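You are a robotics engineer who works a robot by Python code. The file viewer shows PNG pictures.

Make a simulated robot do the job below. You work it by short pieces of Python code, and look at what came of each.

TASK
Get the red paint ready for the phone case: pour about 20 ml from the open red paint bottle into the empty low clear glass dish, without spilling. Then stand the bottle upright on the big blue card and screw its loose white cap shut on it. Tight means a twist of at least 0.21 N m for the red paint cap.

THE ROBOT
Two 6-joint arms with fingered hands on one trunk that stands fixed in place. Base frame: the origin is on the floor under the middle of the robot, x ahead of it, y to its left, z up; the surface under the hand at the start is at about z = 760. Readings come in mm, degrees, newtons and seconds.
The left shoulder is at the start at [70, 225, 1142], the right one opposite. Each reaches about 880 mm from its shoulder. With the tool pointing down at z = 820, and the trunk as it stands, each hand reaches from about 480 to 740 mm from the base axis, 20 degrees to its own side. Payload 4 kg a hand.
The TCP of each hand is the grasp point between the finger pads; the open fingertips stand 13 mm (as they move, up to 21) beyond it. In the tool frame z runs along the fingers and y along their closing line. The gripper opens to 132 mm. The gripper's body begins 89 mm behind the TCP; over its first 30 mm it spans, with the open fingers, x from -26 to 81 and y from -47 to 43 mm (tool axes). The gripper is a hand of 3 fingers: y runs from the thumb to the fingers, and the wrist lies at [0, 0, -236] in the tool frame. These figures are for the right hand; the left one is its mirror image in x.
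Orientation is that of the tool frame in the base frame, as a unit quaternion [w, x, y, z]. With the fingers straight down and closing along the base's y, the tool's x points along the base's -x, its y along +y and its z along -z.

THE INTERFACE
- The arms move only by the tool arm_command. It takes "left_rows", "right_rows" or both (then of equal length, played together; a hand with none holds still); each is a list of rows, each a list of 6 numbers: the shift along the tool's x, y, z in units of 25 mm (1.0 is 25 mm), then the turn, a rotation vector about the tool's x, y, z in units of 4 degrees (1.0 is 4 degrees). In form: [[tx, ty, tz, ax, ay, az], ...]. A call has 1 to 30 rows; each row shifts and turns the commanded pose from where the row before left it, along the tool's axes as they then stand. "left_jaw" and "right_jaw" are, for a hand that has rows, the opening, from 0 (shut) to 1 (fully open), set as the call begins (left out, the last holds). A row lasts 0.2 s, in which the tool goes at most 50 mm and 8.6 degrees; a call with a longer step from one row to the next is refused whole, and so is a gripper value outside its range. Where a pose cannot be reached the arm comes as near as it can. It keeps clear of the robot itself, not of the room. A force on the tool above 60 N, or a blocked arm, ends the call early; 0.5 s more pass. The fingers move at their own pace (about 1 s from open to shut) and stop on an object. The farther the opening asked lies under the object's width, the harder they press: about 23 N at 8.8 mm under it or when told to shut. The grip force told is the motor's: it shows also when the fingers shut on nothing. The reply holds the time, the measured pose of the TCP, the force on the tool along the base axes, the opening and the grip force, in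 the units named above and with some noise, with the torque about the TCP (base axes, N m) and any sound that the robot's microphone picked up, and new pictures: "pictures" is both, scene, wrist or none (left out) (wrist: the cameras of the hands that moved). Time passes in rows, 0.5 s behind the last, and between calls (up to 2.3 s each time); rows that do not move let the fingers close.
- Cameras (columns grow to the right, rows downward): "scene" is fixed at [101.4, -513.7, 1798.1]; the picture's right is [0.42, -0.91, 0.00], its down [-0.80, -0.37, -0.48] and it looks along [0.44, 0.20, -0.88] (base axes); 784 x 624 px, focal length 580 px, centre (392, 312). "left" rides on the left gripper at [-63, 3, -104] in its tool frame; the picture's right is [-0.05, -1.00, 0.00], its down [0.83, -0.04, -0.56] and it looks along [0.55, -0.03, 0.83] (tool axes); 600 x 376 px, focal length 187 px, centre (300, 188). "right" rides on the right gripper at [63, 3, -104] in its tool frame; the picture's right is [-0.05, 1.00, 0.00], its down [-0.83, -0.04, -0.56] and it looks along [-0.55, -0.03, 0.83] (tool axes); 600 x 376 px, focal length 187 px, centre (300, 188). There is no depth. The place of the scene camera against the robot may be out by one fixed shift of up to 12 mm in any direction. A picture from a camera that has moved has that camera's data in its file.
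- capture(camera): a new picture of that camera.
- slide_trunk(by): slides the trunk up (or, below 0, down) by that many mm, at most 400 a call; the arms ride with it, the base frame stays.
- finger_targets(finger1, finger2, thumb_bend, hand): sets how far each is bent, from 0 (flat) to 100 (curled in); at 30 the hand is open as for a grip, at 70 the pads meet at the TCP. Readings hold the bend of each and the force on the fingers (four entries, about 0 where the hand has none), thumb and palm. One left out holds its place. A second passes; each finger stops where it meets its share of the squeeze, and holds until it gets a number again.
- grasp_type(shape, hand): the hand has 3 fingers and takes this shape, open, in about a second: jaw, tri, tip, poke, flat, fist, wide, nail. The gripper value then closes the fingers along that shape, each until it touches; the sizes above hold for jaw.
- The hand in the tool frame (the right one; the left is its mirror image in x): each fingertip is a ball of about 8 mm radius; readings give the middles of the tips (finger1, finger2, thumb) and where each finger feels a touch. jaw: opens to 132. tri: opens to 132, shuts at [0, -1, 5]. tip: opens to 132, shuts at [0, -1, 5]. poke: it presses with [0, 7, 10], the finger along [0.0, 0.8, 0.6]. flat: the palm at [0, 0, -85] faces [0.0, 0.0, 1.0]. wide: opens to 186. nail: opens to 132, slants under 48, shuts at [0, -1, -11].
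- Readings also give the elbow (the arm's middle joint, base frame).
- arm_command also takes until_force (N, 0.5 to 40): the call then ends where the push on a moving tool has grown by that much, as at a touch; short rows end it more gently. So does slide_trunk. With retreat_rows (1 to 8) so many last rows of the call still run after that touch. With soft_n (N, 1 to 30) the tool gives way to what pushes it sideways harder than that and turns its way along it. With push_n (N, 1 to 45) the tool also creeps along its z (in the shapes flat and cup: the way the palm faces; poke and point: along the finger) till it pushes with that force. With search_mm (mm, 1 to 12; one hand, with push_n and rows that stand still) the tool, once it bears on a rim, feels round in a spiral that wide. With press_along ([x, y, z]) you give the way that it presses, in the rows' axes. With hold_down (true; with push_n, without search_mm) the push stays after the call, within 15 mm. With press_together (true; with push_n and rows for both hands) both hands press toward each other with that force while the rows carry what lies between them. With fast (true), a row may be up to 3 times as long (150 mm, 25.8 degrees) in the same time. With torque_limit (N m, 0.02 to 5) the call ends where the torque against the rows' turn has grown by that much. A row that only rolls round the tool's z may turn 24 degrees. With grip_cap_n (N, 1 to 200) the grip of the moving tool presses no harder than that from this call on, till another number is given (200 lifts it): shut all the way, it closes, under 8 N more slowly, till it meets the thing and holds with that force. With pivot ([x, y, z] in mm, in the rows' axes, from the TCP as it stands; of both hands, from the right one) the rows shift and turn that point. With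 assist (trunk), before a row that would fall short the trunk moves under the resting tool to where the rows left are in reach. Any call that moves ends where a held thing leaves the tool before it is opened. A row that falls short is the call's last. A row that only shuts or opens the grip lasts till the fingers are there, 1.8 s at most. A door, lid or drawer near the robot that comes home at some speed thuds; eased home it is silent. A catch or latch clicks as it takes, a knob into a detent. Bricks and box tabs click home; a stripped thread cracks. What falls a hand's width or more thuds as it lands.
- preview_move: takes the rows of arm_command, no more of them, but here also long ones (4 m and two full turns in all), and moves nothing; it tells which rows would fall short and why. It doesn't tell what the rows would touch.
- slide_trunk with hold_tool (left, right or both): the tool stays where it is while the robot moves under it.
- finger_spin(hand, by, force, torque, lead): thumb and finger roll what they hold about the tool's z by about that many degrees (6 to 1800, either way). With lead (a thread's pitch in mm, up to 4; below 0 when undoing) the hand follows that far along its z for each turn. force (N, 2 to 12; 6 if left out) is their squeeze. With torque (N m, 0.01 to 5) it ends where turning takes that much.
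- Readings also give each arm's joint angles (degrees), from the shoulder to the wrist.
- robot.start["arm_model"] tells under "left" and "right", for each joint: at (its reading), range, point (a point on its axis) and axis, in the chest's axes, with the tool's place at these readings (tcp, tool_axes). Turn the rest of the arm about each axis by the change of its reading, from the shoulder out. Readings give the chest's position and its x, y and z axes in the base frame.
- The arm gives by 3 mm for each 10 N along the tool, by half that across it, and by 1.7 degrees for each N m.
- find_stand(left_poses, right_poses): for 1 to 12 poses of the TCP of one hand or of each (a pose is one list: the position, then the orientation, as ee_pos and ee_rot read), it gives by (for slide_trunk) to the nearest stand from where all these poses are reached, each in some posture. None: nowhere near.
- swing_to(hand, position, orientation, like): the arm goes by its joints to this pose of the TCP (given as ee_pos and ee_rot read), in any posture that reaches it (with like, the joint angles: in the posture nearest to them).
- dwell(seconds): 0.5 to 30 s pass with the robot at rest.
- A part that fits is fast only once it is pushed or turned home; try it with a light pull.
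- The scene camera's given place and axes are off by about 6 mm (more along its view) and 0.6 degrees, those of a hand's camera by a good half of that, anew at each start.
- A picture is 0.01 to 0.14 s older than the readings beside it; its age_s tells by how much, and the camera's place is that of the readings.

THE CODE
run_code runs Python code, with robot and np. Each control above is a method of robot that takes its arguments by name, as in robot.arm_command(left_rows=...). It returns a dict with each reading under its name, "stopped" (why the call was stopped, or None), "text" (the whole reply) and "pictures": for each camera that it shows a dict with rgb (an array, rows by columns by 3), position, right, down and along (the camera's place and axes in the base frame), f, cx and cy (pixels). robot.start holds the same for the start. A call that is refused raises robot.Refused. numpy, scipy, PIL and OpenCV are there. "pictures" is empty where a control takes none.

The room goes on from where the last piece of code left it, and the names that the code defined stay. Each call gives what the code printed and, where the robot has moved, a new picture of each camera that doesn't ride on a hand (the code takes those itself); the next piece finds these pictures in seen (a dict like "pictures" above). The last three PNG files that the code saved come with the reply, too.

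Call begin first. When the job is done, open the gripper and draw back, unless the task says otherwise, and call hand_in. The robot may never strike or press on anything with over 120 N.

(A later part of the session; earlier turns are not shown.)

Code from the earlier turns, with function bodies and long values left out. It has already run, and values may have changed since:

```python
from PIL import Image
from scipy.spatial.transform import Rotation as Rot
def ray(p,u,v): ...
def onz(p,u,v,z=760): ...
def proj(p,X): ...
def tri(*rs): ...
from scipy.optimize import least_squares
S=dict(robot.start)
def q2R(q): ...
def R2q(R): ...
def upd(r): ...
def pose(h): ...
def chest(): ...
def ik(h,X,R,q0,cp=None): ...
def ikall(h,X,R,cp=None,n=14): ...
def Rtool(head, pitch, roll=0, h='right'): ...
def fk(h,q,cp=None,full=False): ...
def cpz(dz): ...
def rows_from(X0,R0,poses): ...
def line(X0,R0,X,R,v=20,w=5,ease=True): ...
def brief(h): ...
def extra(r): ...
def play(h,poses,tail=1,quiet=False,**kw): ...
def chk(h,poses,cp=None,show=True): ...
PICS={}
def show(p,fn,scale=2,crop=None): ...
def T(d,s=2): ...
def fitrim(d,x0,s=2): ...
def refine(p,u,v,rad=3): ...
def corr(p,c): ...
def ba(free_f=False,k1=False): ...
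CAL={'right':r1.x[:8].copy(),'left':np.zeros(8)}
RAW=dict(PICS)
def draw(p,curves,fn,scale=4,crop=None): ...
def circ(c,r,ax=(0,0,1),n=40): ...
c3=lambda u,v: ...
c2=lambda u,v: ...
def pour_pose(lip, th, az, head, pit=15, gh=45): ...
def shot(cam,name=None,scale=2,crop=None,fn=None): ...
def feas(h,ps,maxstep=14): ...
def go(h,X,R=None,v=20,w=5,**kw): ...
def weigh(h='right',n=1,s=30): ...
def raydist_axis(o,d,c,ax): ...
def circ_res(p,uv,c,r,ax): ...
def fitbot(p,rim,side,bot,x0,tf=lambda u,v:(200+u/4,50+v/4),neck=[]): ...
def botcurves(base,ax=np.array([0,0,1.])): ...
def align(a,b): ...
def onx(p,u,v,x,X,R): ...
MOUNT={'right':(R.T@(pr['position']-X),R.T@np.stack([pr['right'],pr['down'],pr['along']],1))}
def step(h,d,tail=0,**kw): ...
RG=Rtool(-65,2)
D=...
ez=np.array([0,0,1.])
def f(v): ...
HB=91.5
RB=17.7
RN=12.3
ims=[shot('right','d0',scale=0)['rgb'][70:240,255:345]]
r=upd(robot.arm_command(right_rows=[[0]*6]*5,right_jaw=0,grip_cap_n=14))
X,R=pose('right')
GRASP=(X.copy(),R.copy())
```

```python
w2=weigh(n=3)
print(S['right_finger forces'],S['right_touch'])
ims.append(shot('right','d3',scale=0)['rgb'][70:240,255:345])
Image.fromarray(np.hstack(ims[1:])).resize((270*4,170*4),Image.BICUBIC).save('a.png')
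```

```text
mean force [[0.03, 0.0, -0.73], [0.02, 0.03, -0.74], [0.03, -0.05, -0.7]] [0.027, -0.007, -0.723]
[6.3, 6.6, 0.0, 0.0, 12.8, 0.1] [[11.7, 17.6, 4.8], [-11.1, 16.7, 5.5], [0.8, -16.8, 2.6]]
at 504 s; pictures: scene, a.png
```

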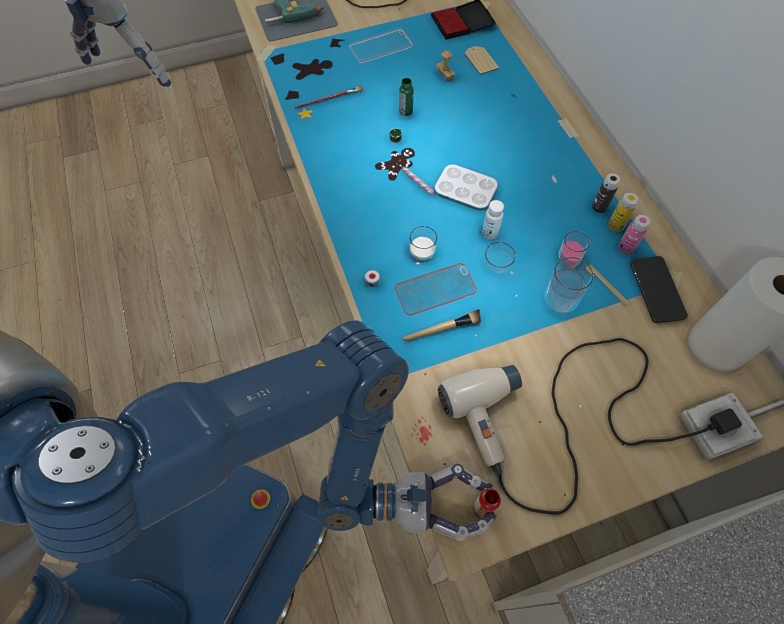

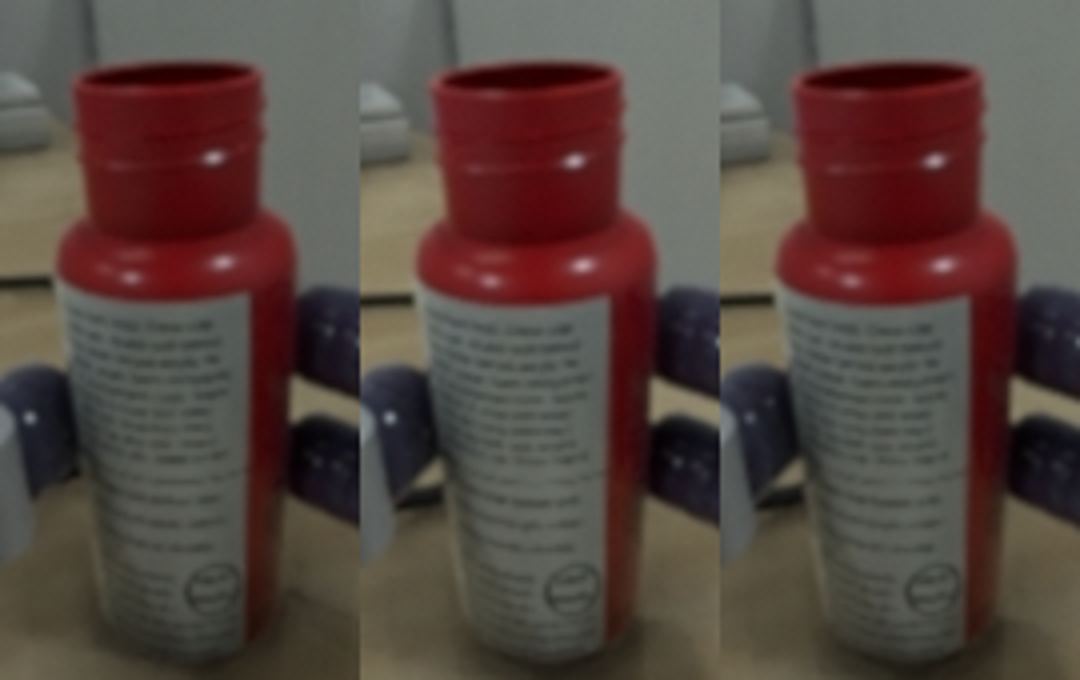

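```python
def tool_of(k,h='right'):
    p=RAW[k];C=np.stack([p['right'],p['down'],p['along']],1)
    R=Rot.from_matrix(C@MOUNT[h][1].T).as_matrix(); return p['position']-R@MOUNT[h][0],R
tf=lambda u,v:(255+(u-720)/4,70+v/4)
X,R=tool_of('d3')
m=fitbot(PICS['d3'],[(793,83),(983,72),(890,61),(890,88)],[(777,270),(1017,260),(806,500),(1005,500),(819,600),(1000,600)],[(915,661)],X+[0,0,48],tf)
MT=R.T@(m[0]-X);AT=R.T@m[1];print(m,MT,AT,GRASP[1].T@ez)
X,R=pose('right')
go('right',X+[0,0,40],R,v=10)
go('right',[400,-560,925],Rtool(-60,2),v=15,w=2)
go('right',[600,-480,930],Rtool(-40,2),v=18,w=2.5)
r=upd(robot.slide_trunk(by=-120,hold_tool='right'));print(brief('right'),S['chest position']);extra(r)
shot('right','e0');
```

```text
(array([ 336.41, -584.  ,  859.08]), array([-0.  , -0.02,  1.  ]), array([ 0.2, -0.2,  0.4,  0.1,  0.4, -0.7, -0.2, -0.2, -0.2, -0. , -0.2])) [49.85  0.18  2.3 ] [ 1.    0.01 -0.02] [ 1.    0.   -0.04]
t=505.0 right pos=[337.3, -579.8, 849.9] F=[0.4, 0.2, -0.6] T=[-0.02, 0.0, 0.02] open=30.3 grip=13.7 q=[75.3, 29.7, 0.0, 102.4, 36.8, 104.5, 111.5] stop=None
  > right joints allow a turn about the tool's z of: [60.0, -280.0]
t=507.2 right pos=[401.6, -559.2, 923.7] F=[-0.6, 0.3, 0.0] T=[0.01, 0.03, 0.0] open=30.3 grip=14.2 q=[92.5, 35.5, 0.0, 113.8, 26.4, 108.9, 99.2] stop=None
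  > right joints allow a turn about the tool's z of: [70.0, -270.0]
t=510.6 right pos=[598.5, -481.1, 931.5] F=[0.9, -0.3, -1.4] T=[-0.04, 0.01, -0.03] open=30.3 grip=14.4 q=[96.6, 19.9, 0.0, 97.8, 20.0, 91.0, 89.3] stop=None
  > right joints allow a turn about the tool's z of: [80.0, -260.0]
t=512.9 right pos=[598.4, -480.4, 932.8] F=[-0.3, -0.8, -0.6] T=[0.03, 0.0, -0.04] open=30.3 grip=14.1 q=[119.2, 28.6, 0.0, 114.6, 14.1, 90.8, 77.3] stop=None [22.5, 1.0, 1142.7]
at 513 s; pictures: scene, right.png
```

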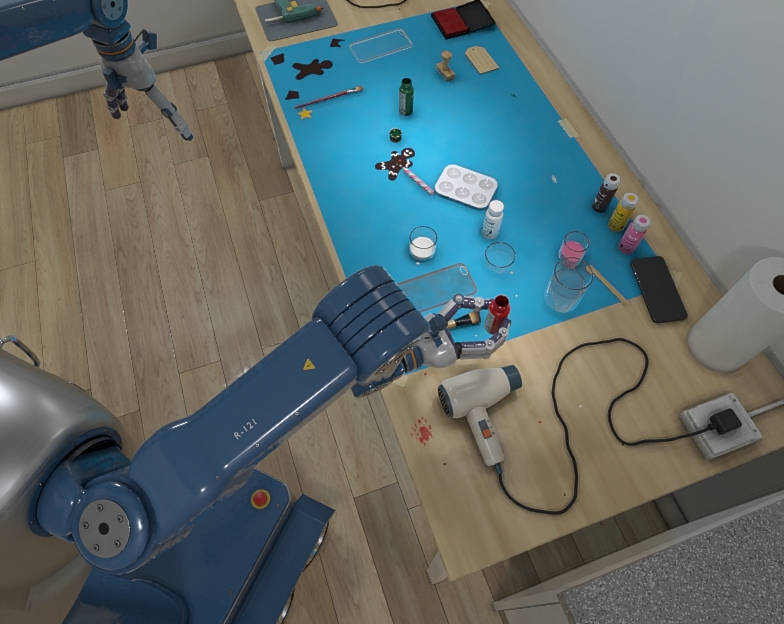

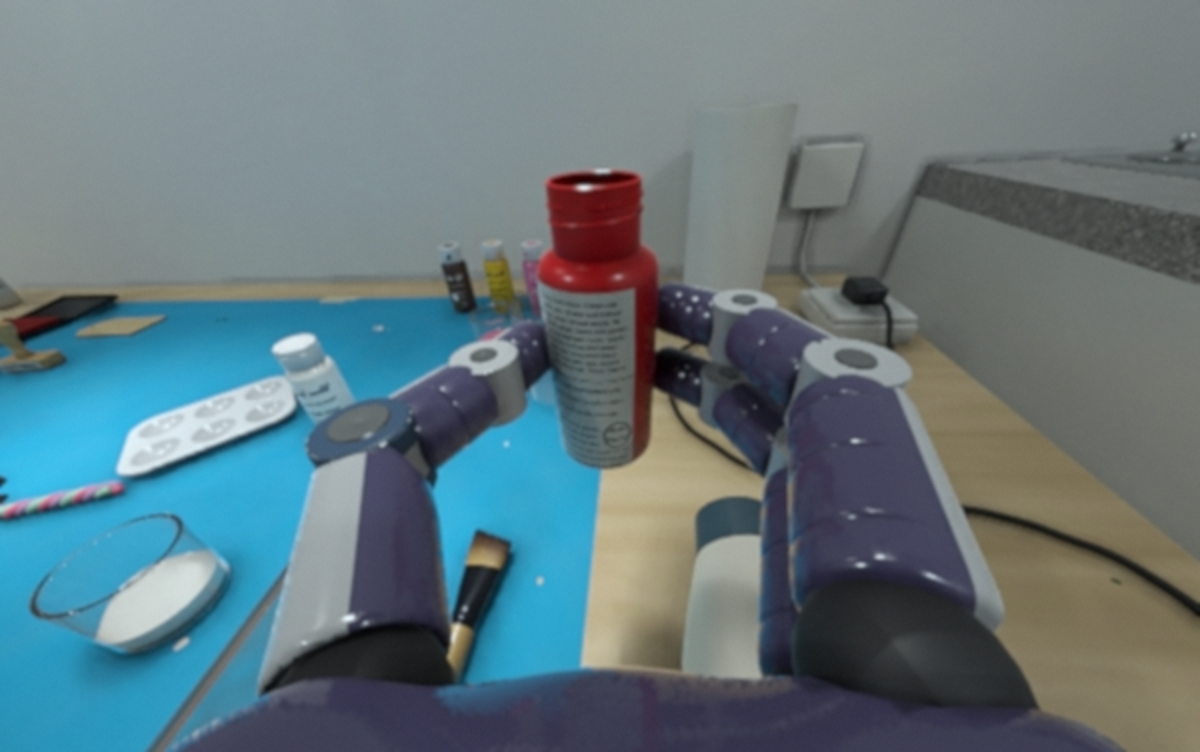

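```python
MT=np.array([49.3,0.1,2.0]);AT=np.array([1,0.003,-0.035]);AT/=np.linalg.norm(AT)
DISH=np.array([818.0,-432.8,791.8])
def rin(z,wall=1.1): return np.interp(z,[0,67,70,73,74.5,92],[RB,RB,RB-1,RN+1.5,RN-.4,RN-.4])-wall
gz,gx=np.meshgrid(np.arange(1.5+.125,HB,.25),np.arange(-18+.125,18,.25),indexing='ij')
def cap_at(th,wall=1.1,head=0):
    w=2*np.sqrt(np.clip(rin(gz,wall)**2-gx**2,0,None));t=np.radians(th)
    hgt=(gz-HB)*np.cos(t)-(gx-rin(HB,wall))*np.sin(t)
    return (w*(hgt<head)).sum()*.0625/1000
print([(t,round(cap_at(t),1)) for t in(0,30,40,45,50,55,60,65,70,72,74,76,78,80,82,85,90,95)])
HEAD,AZ=-18,42
dv=np.array([np.cos(np.radians(AZ)),np.sin(np.radians(AZ)),0]);av=np.cross(ez,dv)
def Rup(head):
    R=Rtool(head,2);return align(R@AT,ez)@R
def ppose(th,lip):
    Q=Rot.from_rotvec(av*np.radians(th)).as_matrix();R0=Rup(HEAD)
    return np.array(lip)-Q@(R0@MT+dv*11.5),Q@R0
def lipof(th):
    z=np.interp(th,[0,30,45,55,60,70,80,90],[900,872,852,838,832,820,812,809])
    back=np.interp(th,[0,30,45,90],[25,8,2,2])
    return np.r_[DISH[:2]-dv[:2]*back,z]
HAND=[([12,24,5],8.5),([-12,24,5],8.5),([0,-24,4],9.5),([12,38,-13],12),([-12,38,-13],12),([0,-32,-17],13),([12,47,-45],15),([-12,47,-45],15),([0,-47,-45],17),([0,0,-110],50),([65,0,-104],25),([0,0,-170],42),([0,0,-236],55)]
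OBS={'dish':(818,-432.8,31,792),'tall':(793,-578,37,860),'white':(782,-277.5,30,804),'wbottle':(882,-390,18,857),'table':(0,0,1e5,767)}
def clear(X,R):
    pts=[(X+R@np.array(c,float),r) for c,r in HAND];ax=R@AT;m=X+R@MT
    for h,rr in[(0,RN),(10,RN),(22,RB),(35,RB),(50,RB),(70,RB),(HB,RB)]:
        pts+=[(c,0) for c in circ(m-ax*h,rr,ax,16)]
    o={}
    for n,(x,y,rr,zt) in OBS.items():
        o[n]=round(min(np.hypot(max(np.hypot(c[0]-x,c[1]-y)-rr,0),max(c[2]-zt,0))-r for c,r in pts))
    return o
for dz in(-60,-110):
    q=[110,13,0,88,20,43,73]
    for th in(0,15,30,45,60,70,80,90,100):
        X,R=ppose(th,lipof(th));q,e=ik('right',X,R,q,cpz(dz));print(th,X.round(),q.round(),round(e),clear(X,R))
```

```text
[(0, np.float64(67.9)), (30, np.float64(65.6)), (40, np.float64(64.5)), (45, np.float64(63.5)), (50, np.float64(62.1)), (55, np.float64(60.1)), (60, np.float64(57.5)), (65, np.float64(53.8)), (70, np.float64(48.3)), (72, np.float64(45.3)), (74, np.float64(41.5)), (76, np.float64(37.2)), (78, np.float64(32.7)), (80, np.float64(28.1)), (82, np.float64(23.5)), (85, np.float64(16.8)), (90, np.float64(7.1)), (95, np.float64(1.0))]
0 [ 787. -456.  851.] [105.  21.   0.  74.  -3.  59.  86.] 0 {'dish': 16, 'tall': 45, 'white': 87, 'wbottle': 67, 'table': 37}
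15 [ 785. -459.  842.] [108.  22.   0.  77.  -0.  51.  71.] 0 {'dish': 5, 'tall': 44, 'white': 85, 'wbottle': 72, 'table': 29}
30 [ 783. -460.  836.] [111.  21.   0.  77.   7.  43.  52.] 0 {'dish': 18, 'tall': 43, 'white': 84, 'wbottle': 68, 'table': 23}
45 [ 781. -461.  827.] [112.  18.   0.  76.  20.  36.  30.] 0 {'dish': 9, 'tall': 44, 'white': 86, 'wbottle': 60, 'table': 16}
60 [ 778. -465.  819.] [111.  16.   0.  73.  38.  33.   3.] 0 {'dish': 3, 'tall': 42, 'white': 92, 'wbottle': 60, 'table': 14}
70 [ 777. -466.  816.] [110.  14.   0.  70.  52.  32. -17.] 0 {'dish': 6, 'tall': 40, 'white': 81, 'wbottle': 60, 'table': 15}
80 [ 777. -466.  817.] [109.  12.   0.  66.  66.  34. -37.] 0 {'dish': 9, 'tall': 40, 'white': 68, 'wbottle': 60, 'table': 15}
90 [ 778. -465.  822.] [107.   9.   0.  61.  78.  37. -56.] 0 {'dish': 11, 'tall': 40, 'white': 58, 'wbottle': 60, 'table': 20}
100 [ 780. -463.  831.] [105.   7.   0.  55.  88.  42. -73.] 0 {'dish': 15, 'tall': 41, 'white': 50, 'wbottle': 56, 'table': 29}
0 [ 787. -456.  851.] [113.  23.   0.  80.  -3.  57.  83.] 0 {'dish': 16, 'tall': 45, 'white': 87, 'wbottle': 67, 'table': 37}
15 [ 785. -459.  842.] [116.  23.   0.  81.  -0.  48.  67.] 0 {'dish': 5, 'tall': 44, 'white': 85, 'wbottle': 72, 'table': 29}
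30 [ 783. -460.  836.] [119.  22.   0.  81.   9.  40.  48.] 0 {'dish': 18, 'tall': 43, 'white': 84, 'wbottle': 68, 'table': 23}
45 [ 781. -461.  827.] [119.  19.   0.  79.  23.  34.  24.] 0 {'dish': 9, 'tall': 44, 'white': 86, 'wbottle': 60, 'table': 16}
60 [ 778. -465.  819.] [118.  17.   0.  76.  42.  31.  -3.] 0 {'dish': 3, 'tall': 42, 'white': 92, 'wbottle': 60, 'table': 14}
70 [ 777. -466.  816.] [117.  14.   0.  73.  56.  31. -23.] 0 {'dish': 6, 'tall': 40, 'white': 81, 'wbottle': 60, 'table': 15}
80 [ 777. -466.  817.] [116.  12.   0.  69.  70.  34. -43.] 0 {'dish': 9, 'tall': 40, 'white': 68, 'wbottle': 60, 'table': 15}
90 [ 778. -465.  822.] [114.  10.   0.  64.  82.  38. -61.] 0 {'dish': 11, 'tall': 40, 'white': 58, 'wbottle': 60, 'table': 20}
100 [ 780. -463.  831.] [112.   7.   0.  58.  91.  43. -77.] 0 {'dish': 15, 'tall': 41, 'white': 50, 'wbottle': 56, 'table': 29}
at 513 s; pictures: none, as the robot has not moved
```

```python
def lipof(th):
    z=np.interp(th,[0,30,45,55,60,70,80,90],[908,880,859,844,838,824,814,810])
    back=np.interp(th,[0,30,45,90],[25,8,2,2])
    return np.r_[DISH[:2]-dv[:2]*back,z]
def avg(cam,n=8):
    ps=[robot.capture(camera=cam)['pictures'][cam] for i in range(n)]
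    p=dict(ps[-1]);p['rgbf']=np.mean([q['rgb'] for q in ps],0);p['rgb']=p['rgbf'].round().astype(np.uint8)
    for k in('position','right','down','along'):p[k]=np.mean([q[k] for q in ps],0)
    return p
SC0=avg('scene',6)
r=upd(robot.slide_trunk(by=-60,hold_tool='right'));print(brief('right'),S['chest position']);extra(r)
X,R=ppose(0,lipof(0))
go('right',X+[-15,0,50],R,v=15,w=2.5)
go('right',X,R,v=10,w=2.5)
def tilt(t0,t1,w=2.,**kw):
    n=max(1,int(np.ceil(abs(t1-t0)/w)))
    ps=[ppose(t,lipof(t)) for t in np.linspace(t0,t1,n+1)[1:]]
    feas('right',ps);return play('right',ps,**kw)
tilt(0,40,tail=3)
p=shot('right','f40',scale=0);X,R=tool_of('f40')
draw(p,botcurves(X+R@(MT-HB*AT),R@AT)+[circ(DISH,30.8)],'a.png',2)
```

```text
t=514.5 right pos=[598.4, -480.4, 932.5] F=[-0.3, -0.2, -0.5] T=[0.0, 0.01, -0.02] open=30.3 grip=14.5 q=[131.6, 33.7, 0.0, 120.4, 12.6, 88.0, 68.4] stop=None [20.9, -0.8, 1081.7]
t=518.1 right pos=[772.1, -457.6, 906.6] F=[-0.1, -0.4, -1.5] T=[-0.02, 0.0, -0.01] open=30.3 grip=13.9 q=[116.4, 24.8, 0.0, 85.4, -4.7, 59.3, 81.6] stop=None
  > right joints allow a turn about the tool's z of: [90.0, -250.0]
t=520.0 right pos=[788.4, -456.3, 859.6] F=[0.6, -0.6, -0.5] T=[0.0, 0.04, 0.0] open=30.3 grip=13.6 q=[106.7, 21.6, 0.0, 76.1, -2.8, 59.2, 85.4] stop=None
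  > right joints allow a turn about the tool's z of: [80.0, -250.0]
t=524.7 right pos=[781.1, -461.3, 836.0] F=[0.0, 0.5, -0.8] T=[-0.01, 0.01, 0.01] open=30.2 grip=14.4 q=[113.2, 19.8, 0.0, 77.9, 14.4, 38.5, 37.4] stop=None
  > right joints allow a turn about the tool's z of: [130.0, -210.0]
at 525 s; pictures: scene, a.png
```

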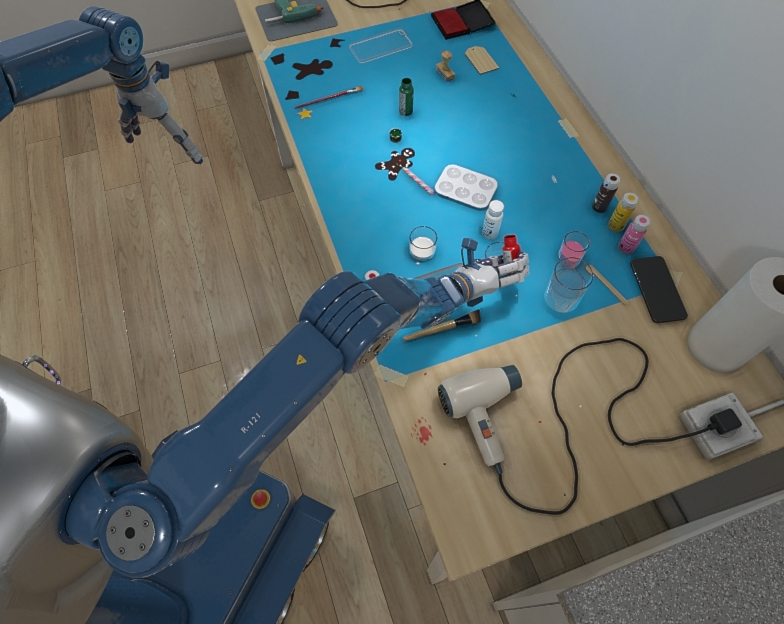

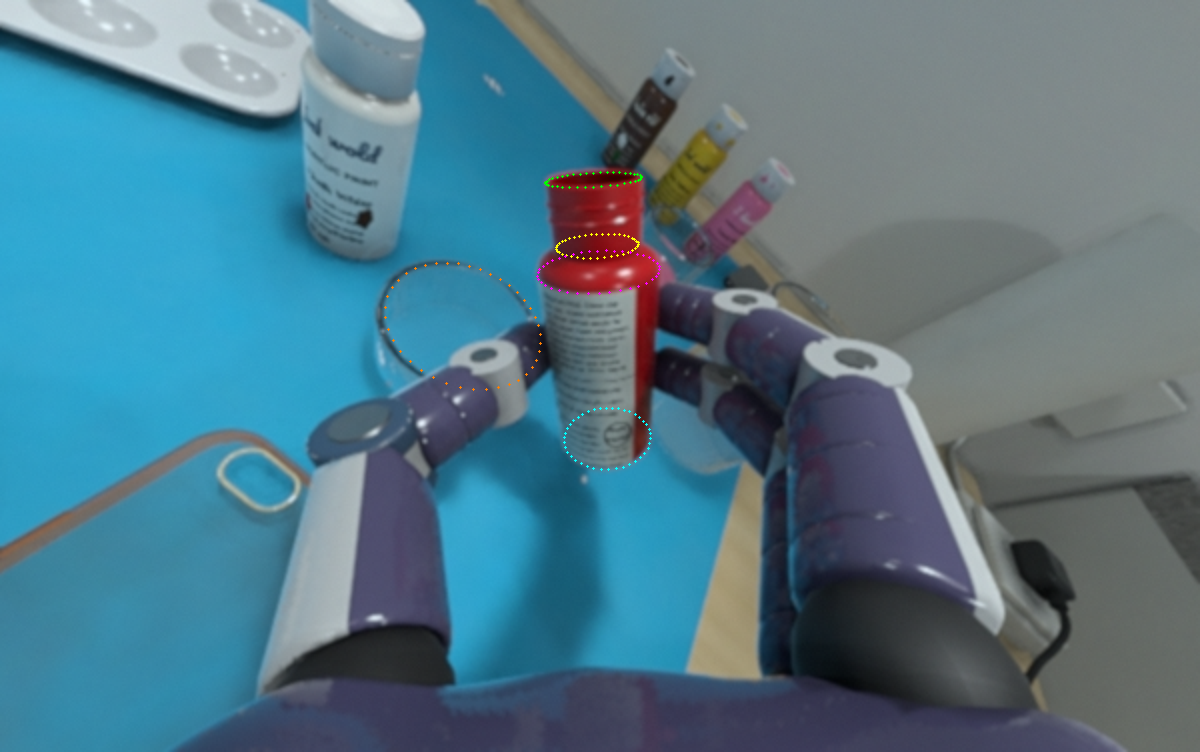

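```python
def state():
    X,R=pose('right');ax=R@AT;th=np.degrees(np.arccos(ax[2]));m=X+R@MT
    dn=-ez+ax*ax[2];dn/=np.linalg.norm(dn)
    return round(th,2),(m+dn*11.5).round(1)
def shotavg(name,cam='right',n=4):
    p=avg(cam,n);RAW[name]=p;PICS[name]=corr(p,CAL[cam]) if cam in CAL else p;return PICS[name]
tilt(40,55,w=1.5,tail=3)
upd(robot.dwell(seconds=3));print(state())
p=shotavg('f55');X,R=tool_of('f55')
show(p,'a.png',6,(170,60,340,210))
draw(p,botcurves(X+R@(MT-HB*AT),R@AT)+[circ(DISH,30.8),circ(np.r_[DISH[:2],760.5],30)],'b.png',6,(170,60,340,210))
```

```text
t=529.6 right pos=[779.2, -463.5, 829.0] F=[0.1, 0.0, -0.2] T=[0.05, 0.0, -0.01] open=30.2 grip=14.1 q=[113.3, 17.3, 0.0, 75.4, 31.2, 33.2, 11.9] stop=None
  > right joints allow a turn about the tool's z of: [160.0, -180.0]
(np.float64(55.08), array([ 817. , -434. ,  846.2]))
at 533 s; pictures: scene, a.png, b.png
```

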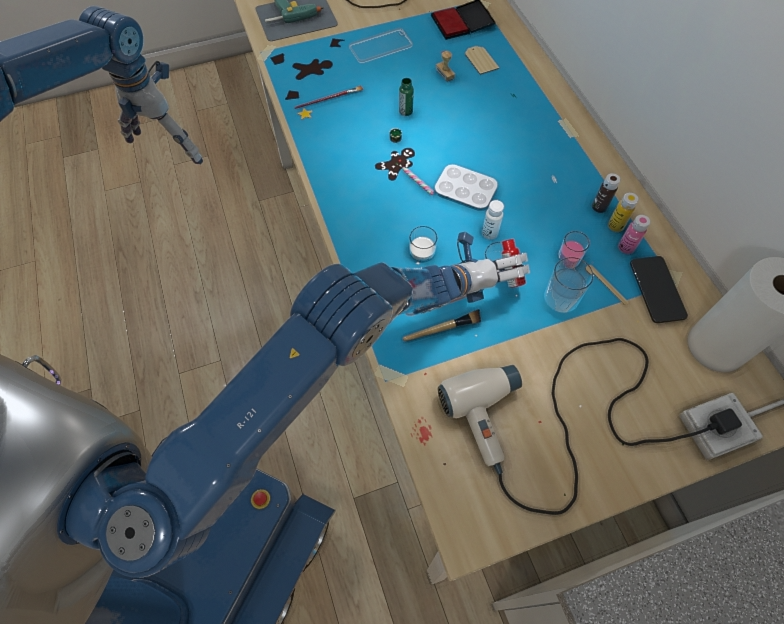

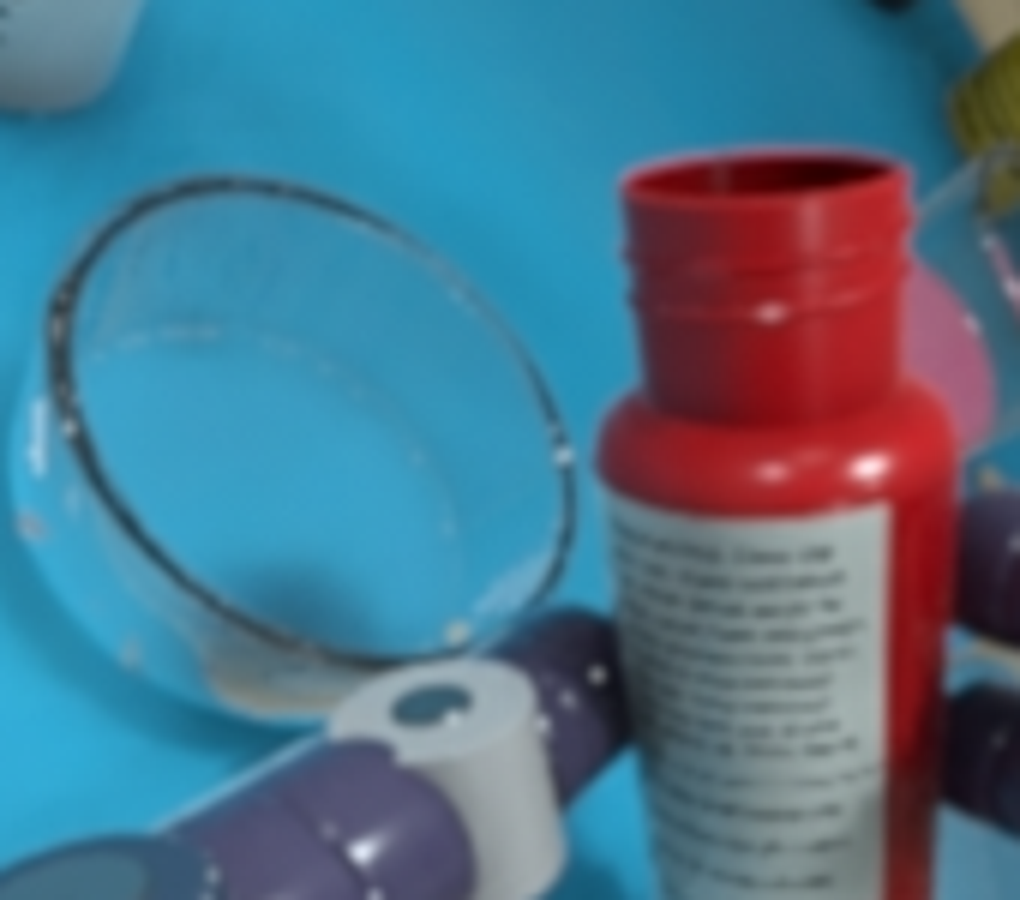

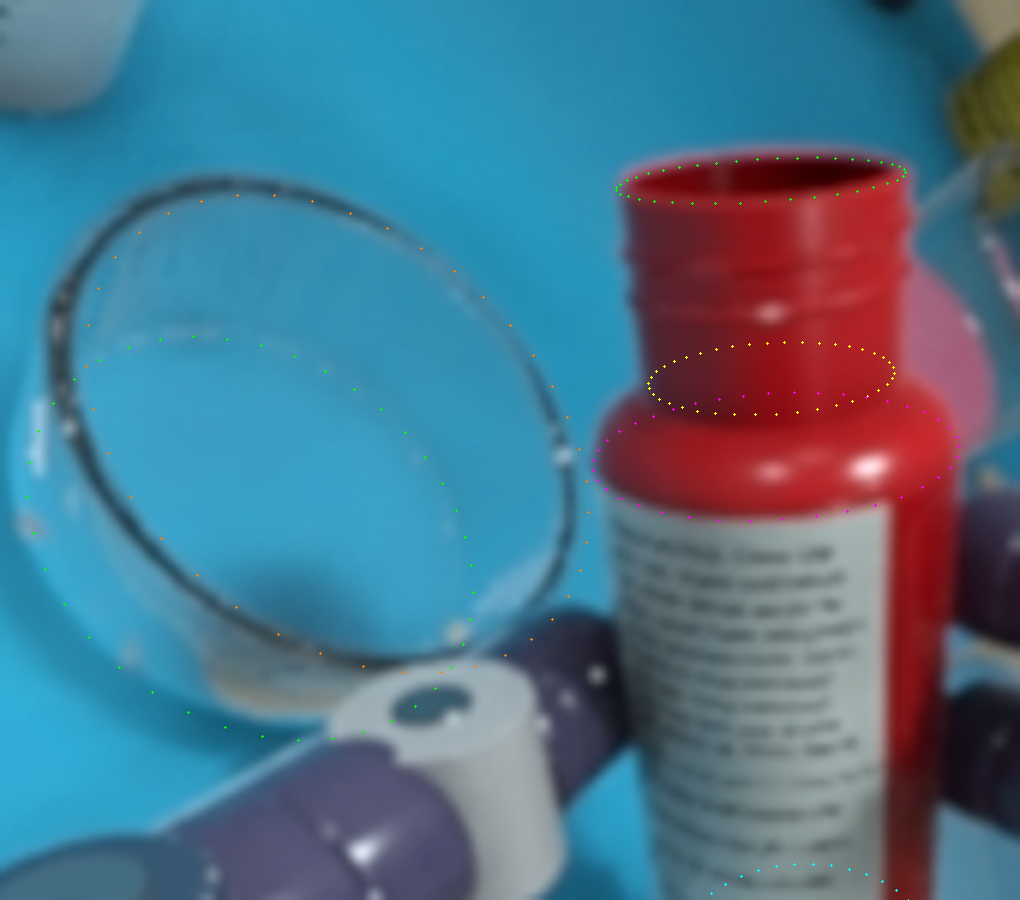

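```python
w3=weigh(n=5)
def redmask(p):
    a=p['rgb'].astype(float);return (a[...,0]>70)&(a[...,0]>1.5*a[...,1])&(a[...,0]>1.3*a[...,2])
def redcount(p):
    m=redmask(p)[60:220,150:266];return int(m.sum())
TH=55.;LOG=[]
while TH<74:
    tilt(TH,TH+1.5,w=.75,tail=1,quiet=True);TH+=1.5
    upd(robot.dwell(seconds=2))
    p=shot('right','g%.1f'%TH,scale=0);c=redcount(p);print(S['time_s'],TH,state(),c)
    if c>3:break
show(p,'a.png',6,(170,60,340,210))
```

```text
mean force [[-0.03, 0.0, -0.73], [0.02, -0.04, -0.69], [0.01, 0.03, -0.74], [-0.04, -0.04, -0.76], [-0.02, 0.03, -0.74]] [-0.012, -0.004, -0.732]
685.5 56.5 (np.float64(56.45), array([ 815.4, -434.2,  840.9])) 0
688.7 58.0 (np.float64(58.08), array([ 815.9, -434.6,  840.5])) 0
691.7 59.5 (np.float64(59.52), array([ 817.9, -434. ,  839.5])) 0
694.8 61.0 (np.float64(60.81), array([ 816.4, -433.3,  835.3])) 0
697.4 62.5 (np.float64(62.45), array([ 817.6, -434.1,  834.7])) 0
700.1 64.0 (np.float64(64.33), array([ 815.5, -434.6,  832.9])) 0
702.8 65.5 (np.float64(65.47), array([ 816.1, -435.5,  829.7])) 0
705.6 67.0 (np.float64(66.98), array([ 818.2, -432.8,  828.7])) 0
708.4 68.5 (np.float64(68.25), array([ 815.2, -433.5,  826.1])) 0
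711.2 70.0 (np.float64(70.17), array([ 815.6, -436.2,  823.3])) 0
714.0 71.5 (np.float64(71.68), array([ 818.9, -433.5,  822.2])) 0
716.8 73.0 (np.float64(73.0), array([ 813.7, -433.2,  821. ])) 0
720.1 74.5 (np.float64(74.3), array([ 817.2, -435.4,  820.8])) 262
at 720 s; pictures: scene, a.png
```

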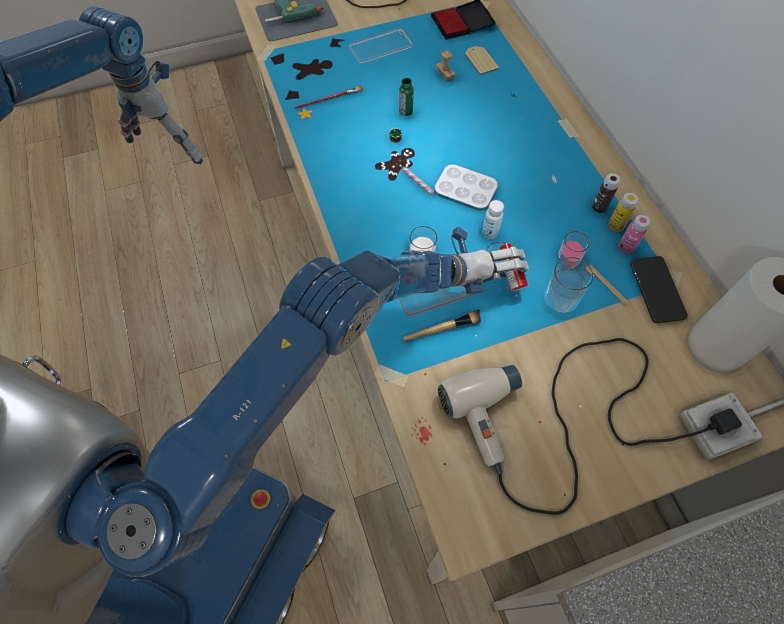

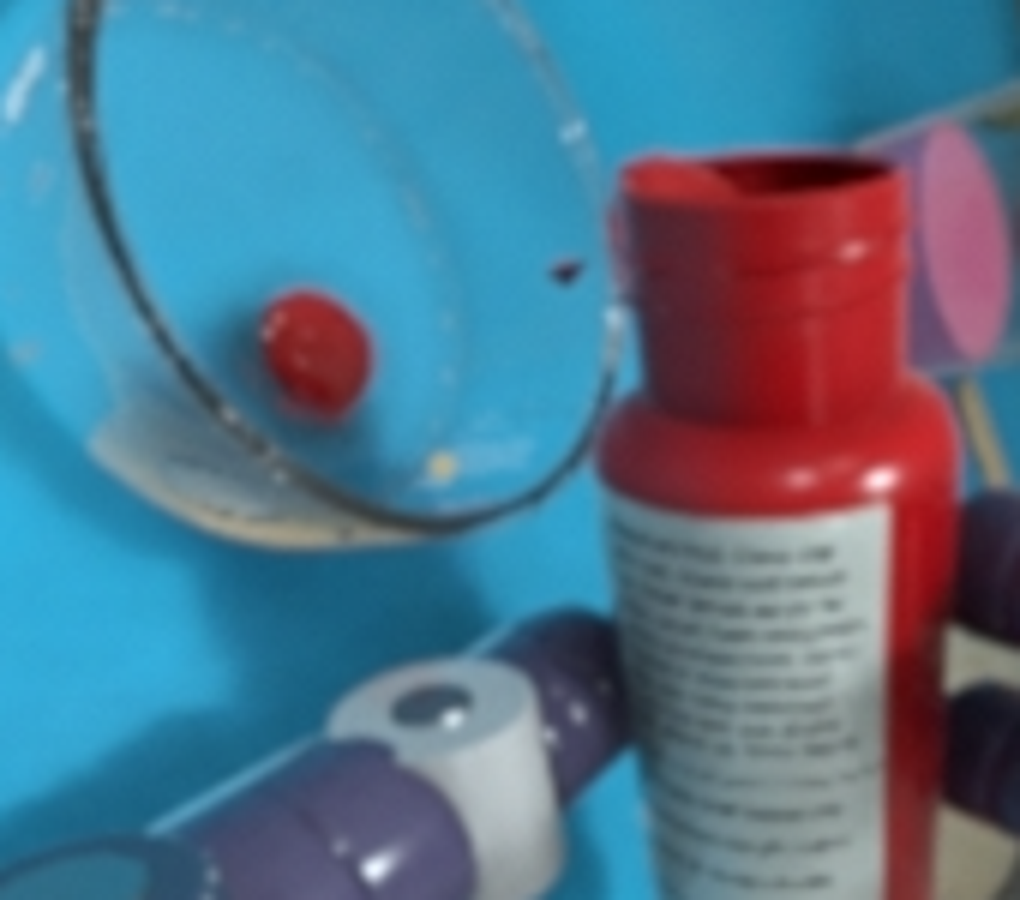

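```python
print('blob',onz(p,222.7,119.2,765),(onz(p,222.7,119.2,765)-DISH)@dv,(onz(p,222.7,119.2,765)-DISH)@av)
show(PICS['g73.0'],'b.png',5,(150,30,340,180))
p=shot('right','h1',5,(150,30,340,180),'a.png')
```

```text
blob [ 812.86 -437.91  765.  ] -7.236090638541128 -0.35895119860803354
at 723 s; pictures: b.png, a.png
```

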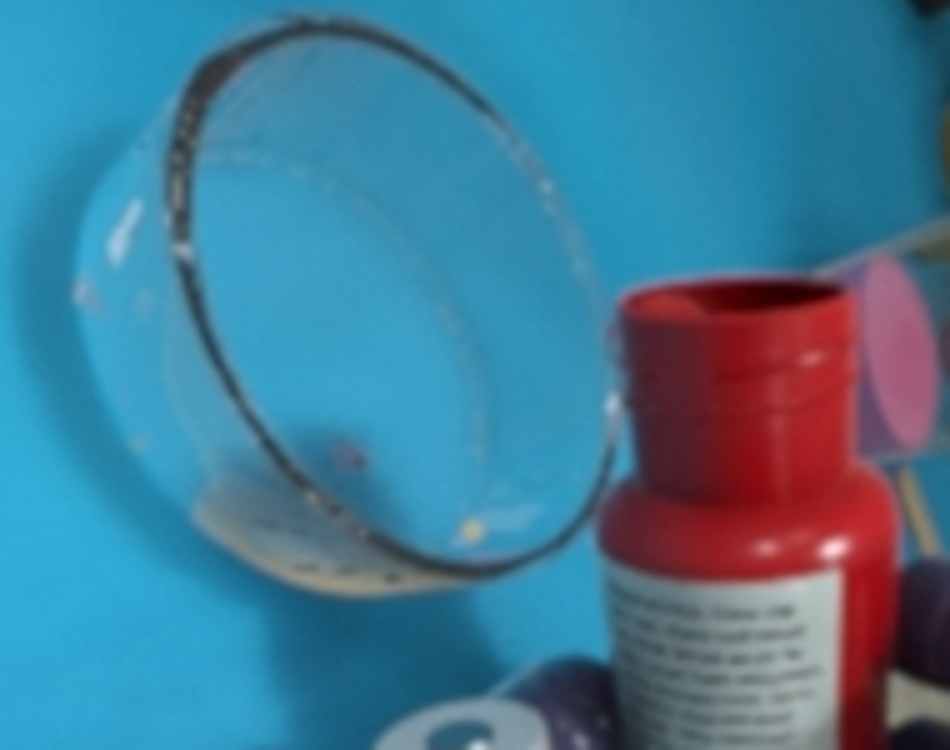

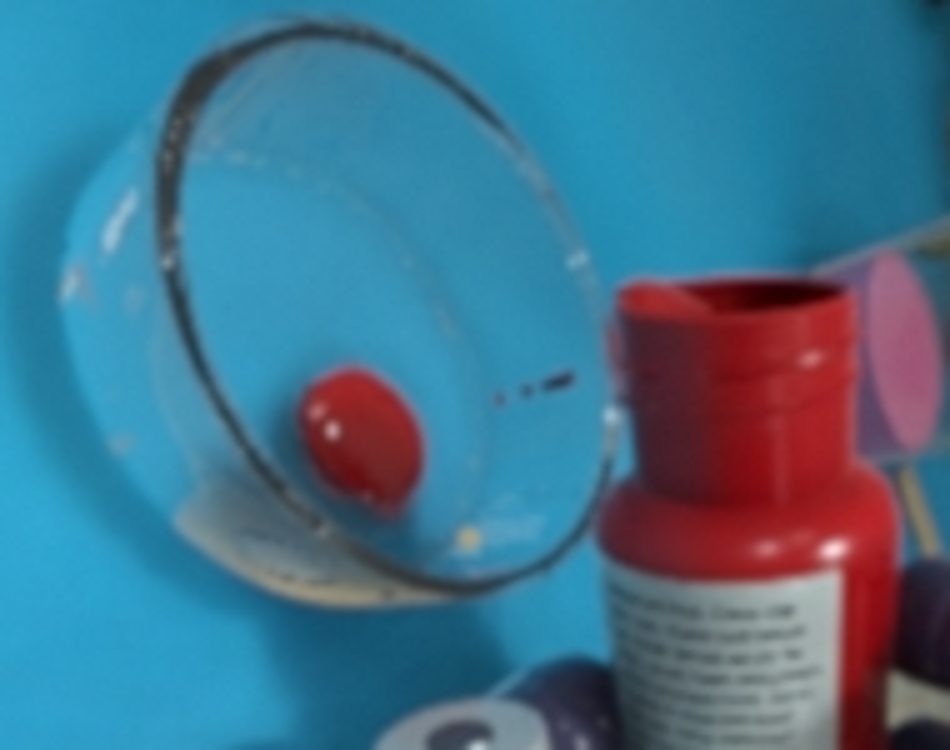

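```python
def lipof(th):
    z=np.interp(th,[0,30,45,55,60,70,80,90],[908,880,859,844,838,824,815,812])
    back=np.interp(th,[0,30,45,65,74,90],[25,8,0,-2,-3,-3])
    return np.r_[DISH[:2]-dv[:2]*back,z]
tilt(74.5,78,w=.6,tail=1);TH=78
ims=[]
for i,s in enumerate([0.5,2,4,8,8,8]):
    upd(robot.dwell(seconds=s));p=shot('right','i%d'%i,scale=0);print(S['time_s'],state(),redcount(p),S['right_mean force'])
    ims.append(p['rgb'][20:170,150:300])
Image.fromarray(np.vstack([np.hstack(ims[:3]),np.hstack(ims[3:])])).resize((1350,900),Image.BICUBIC).save('a.png')
```

```text
t=726.5 right pos=[779.8, -462.1, 818.7] F=[0.4, 1.0, -1.0] T=[0.0, 0.0, 0.05] open=30.2 grip=13.7 q=[109.7, 11.7, 0.0, 66.9, 63.6, 33.6, -32.8] stop=None
  > right joints allow a turn about the tool's z of: [210.0, -130.0]
727.1 (np.float64(77.92), array([ 819.7, -430.6,  815.8])) 1007 [-0.04, -0.3, -0.54]
729.2 (np.float64(77.92), array([ 819.7, -430.6,  815.9])) 1559 [-0.05, 0.01, -0.75]
733.4 (np.float64(77.92), array([ 819.7, -430.6,  815.9])) 2312 [-0.05, -0.01, -0.64]
741.5 (np.float64(77.92), array([ 819.7, -430.6,  815.9])) 3027 [0.01, 0.0, -0.63]
749.7 (np.float64(77.92), array([ 819.7, -430.6,  815.9])) 3588 [0.03, 0.02, -0.68]
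757.8 (np.float64(77.92), array([ 819.7, -430.6,  815.9])) 3666 [0.14, -0.05, -0.6]
at 758 s; pictures: scene, a.png
```

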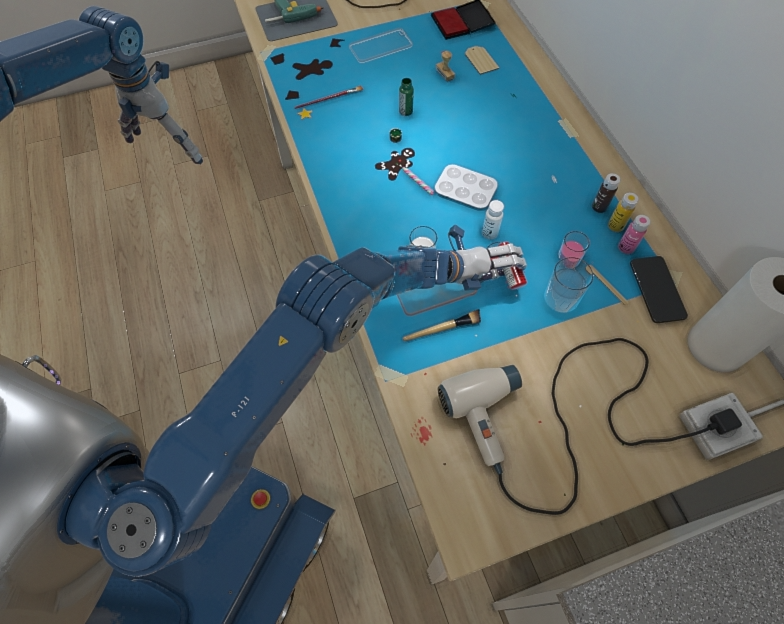

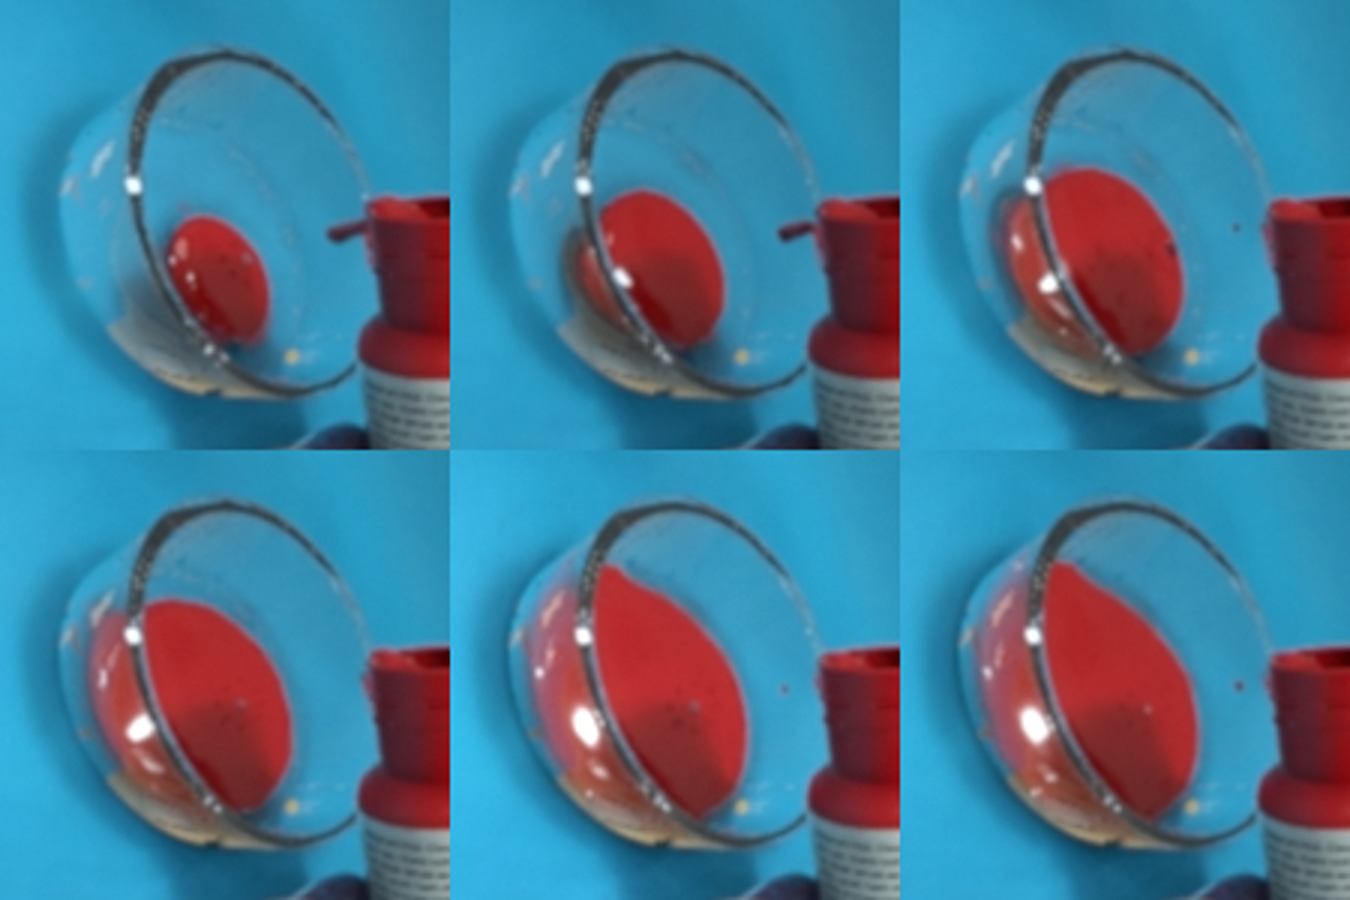

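```python
w4=weigh(n=10)
p=shotavg('j78');show(p,'a.png',6,(150,20,340,180));print(state(),redcount(p))
```

```text
mean force [[-0.05, 0.0, -0.61], [0.04, -0.04, -0.63], [0.0, -0.02, -0.64], [0.03, 0.03, -0.63], [0.02, 0.01, -0.66], [-0.04, -0.03, -0.62], [-0.01, 0.04, -0.66], [-0.02, -0.05, -0.65], [0.04, 0.01, -0.64], [0.0, -0.01, -0.67]] [0.001, -0.006, -0.641]
(np.float64(77.92), array([ 819.7, -430.6,  815.9])) 3659
at 1058 s; pictures: scene, a.png
```

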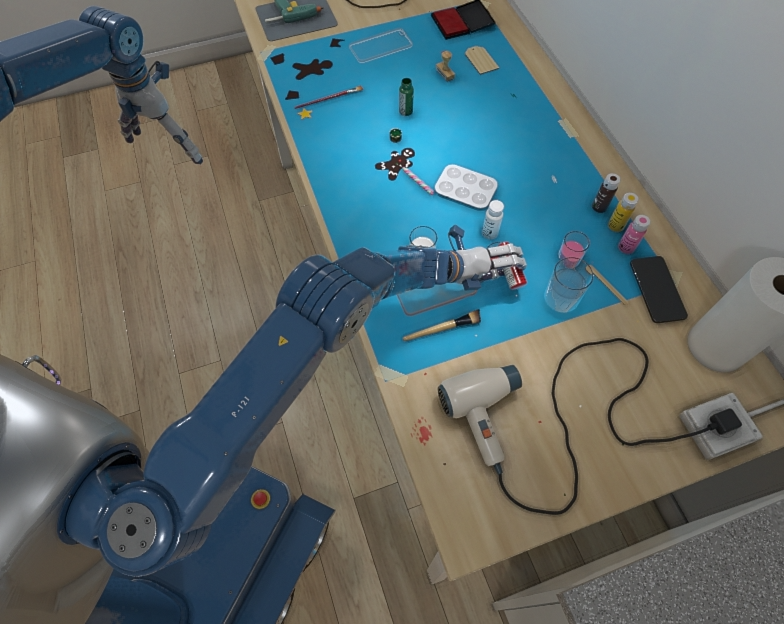

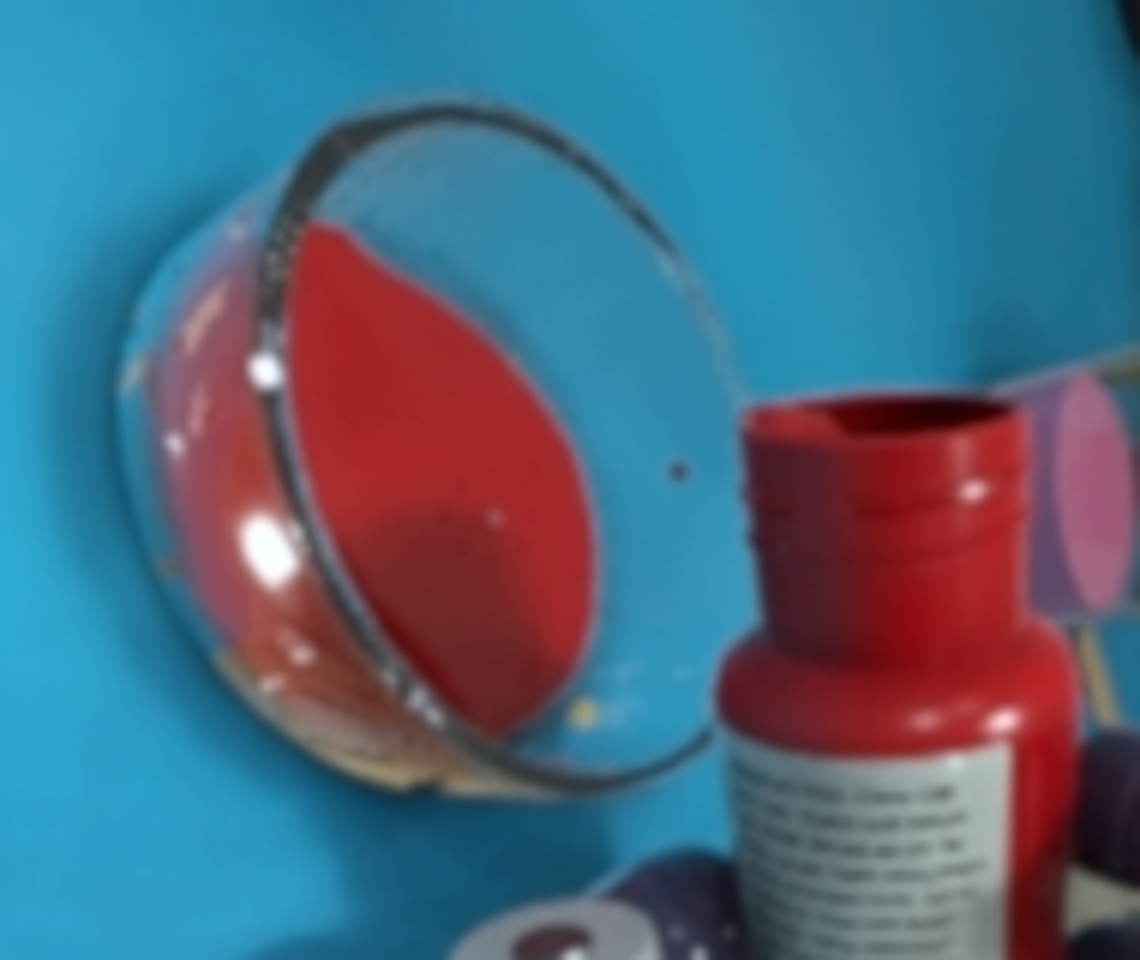

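```python
from scipy.ndimage import map_coordinates,gaussian_filter
def samp(p,uv):
    a=p.get('rgbf',p['rgb']).astype(float)
    return np.stack([map_coordinates(a[...,c],[uv[...,1]-.5,uv[...,0]-.5],order=3,mode='nearest') for c in range(3)],-1)
def rimpts(p,c,r):
    # darkest line across the rim, radial search in the rim plane
    out=[]
    for t in np.radians(np.arange(0,360,8)):
        rr=np.arange(r-5,r+5,.1);P=c+rr[:,None]*np.array([np.cos(t),np.sin(t),0]);uv=proj(p,P);s=samp(p,uv)
        b=s[:,2];i=b.argmin()
        if 15<i<85 and min(b[:10].mean(),b[-10:].mean())-b[i]>35 and s[i,0]<s[i,2]*1.2: out.append(uv[i])
    return out
RP={k:rimpts(PICS[k],DISH+[0,0,-1],30.5) for k in['f40','f55','g62.5','g67.0','g70.0','g73.0','look3','look4','look2','look5']}
print({k:len(v) for k,v in RP.items()})
def fit_c(RP,x0):
    def f(v): return [circ_res(PICS[k],uv,v[:3],v[3],ez) for k in RP for uv in RP[k]]
    r=least_squares(f,x0,loss='soft_l1',f_scale=.5);return r.x,np.std(r.fun)
print(fit_c(RP,np.r_[DISH,30.5]))
for k in RP:
    if len(RP[k])>10:print(k,fit_c({k:RP[k]},np.r_[DISH,30.5]))
show(PICS['g70.0'],'a.png',6,(150,20,340,180))
show(PICS['look4'],'b.png',12,(260,125,335,200))
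print([(h,[round(cap_at(t,head=h),1) for t in(72,73,74,78,80,82,83,84,85)]) for h in(0,2,4)])
```

```text
{'f40': 21, 'f55': 29, 'g62.5': 31, 'g67.0': 31, 'g70.0': 26, 'g73.0': 28, 'look3': 37, 'look4': 24, 'look2': 25, 'look5': 15}
(array([ 820.17, -431.9 ,  788.54,   31.33]), np.float64(1.1136750372578121))
f40 (array([ 816.07, -430.59,  793.41,   30.34]), np.float64(0.2745094289574884))
f55 (array([1512.17, -820.15, -189.29,  286.69]), np.float64(0.5902005897028502))
g62.5 (array([ 811.49, -425.97,  802.82,   27.57]), np.float64(0.4231194075052514))
g67.0 (array([ 826.69, -436.21,  779.98,   33.82]), np.float64(0.5452098657080782))
g70.0 (array([ 816.63, -429.07,  790.92,   30.05]), np.float64(0.5095939613350511))
g73.0 (array([ 823.81, -434.96,  783.25,   32.78]), np.float64(0.5419106370119104))
look3 (array([1271.09, -442.54, -592.06,  235.65]), np.float64(0.23488294032813042))
look4 (array([2261.46, -948.76, -342.64,  275.19]), np.float64(0.12982989650315999))
look2 (array([ 924.16, -483.68,  628.92,   56.11]), np.float64(0.1418513564210401))
look5 (array([ 786.51, -400.69,  835.45,   23.76]), np.float64(0.17873215720722918))
[(0, [np.float64(45.3), np.float64(43.5), np.float64(41.5), np.float64(32.7), np.float64(28.1), np.float64(23.5), np.float64(21.2), np.float64(19.0), np.float64(16.8)]), (2, [np.float64(49.5), np.float64(47.9), np.float64(46.2), np.float64(37.8), np.float64(33.3), np.float64(28.6), np.float64(26.3), np.float64(24.0), np.float64(21.7)]), (4, [np.float64(53.3), np.float64(52.0), np.float64(50.6), np.float64(43.0), np.float64(38.6), np.float64(33.9), np.float64(31.6), np.float64(29.3), np.float64(27.0)])]
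at 1058 s; pictures: a.png, b.png
```

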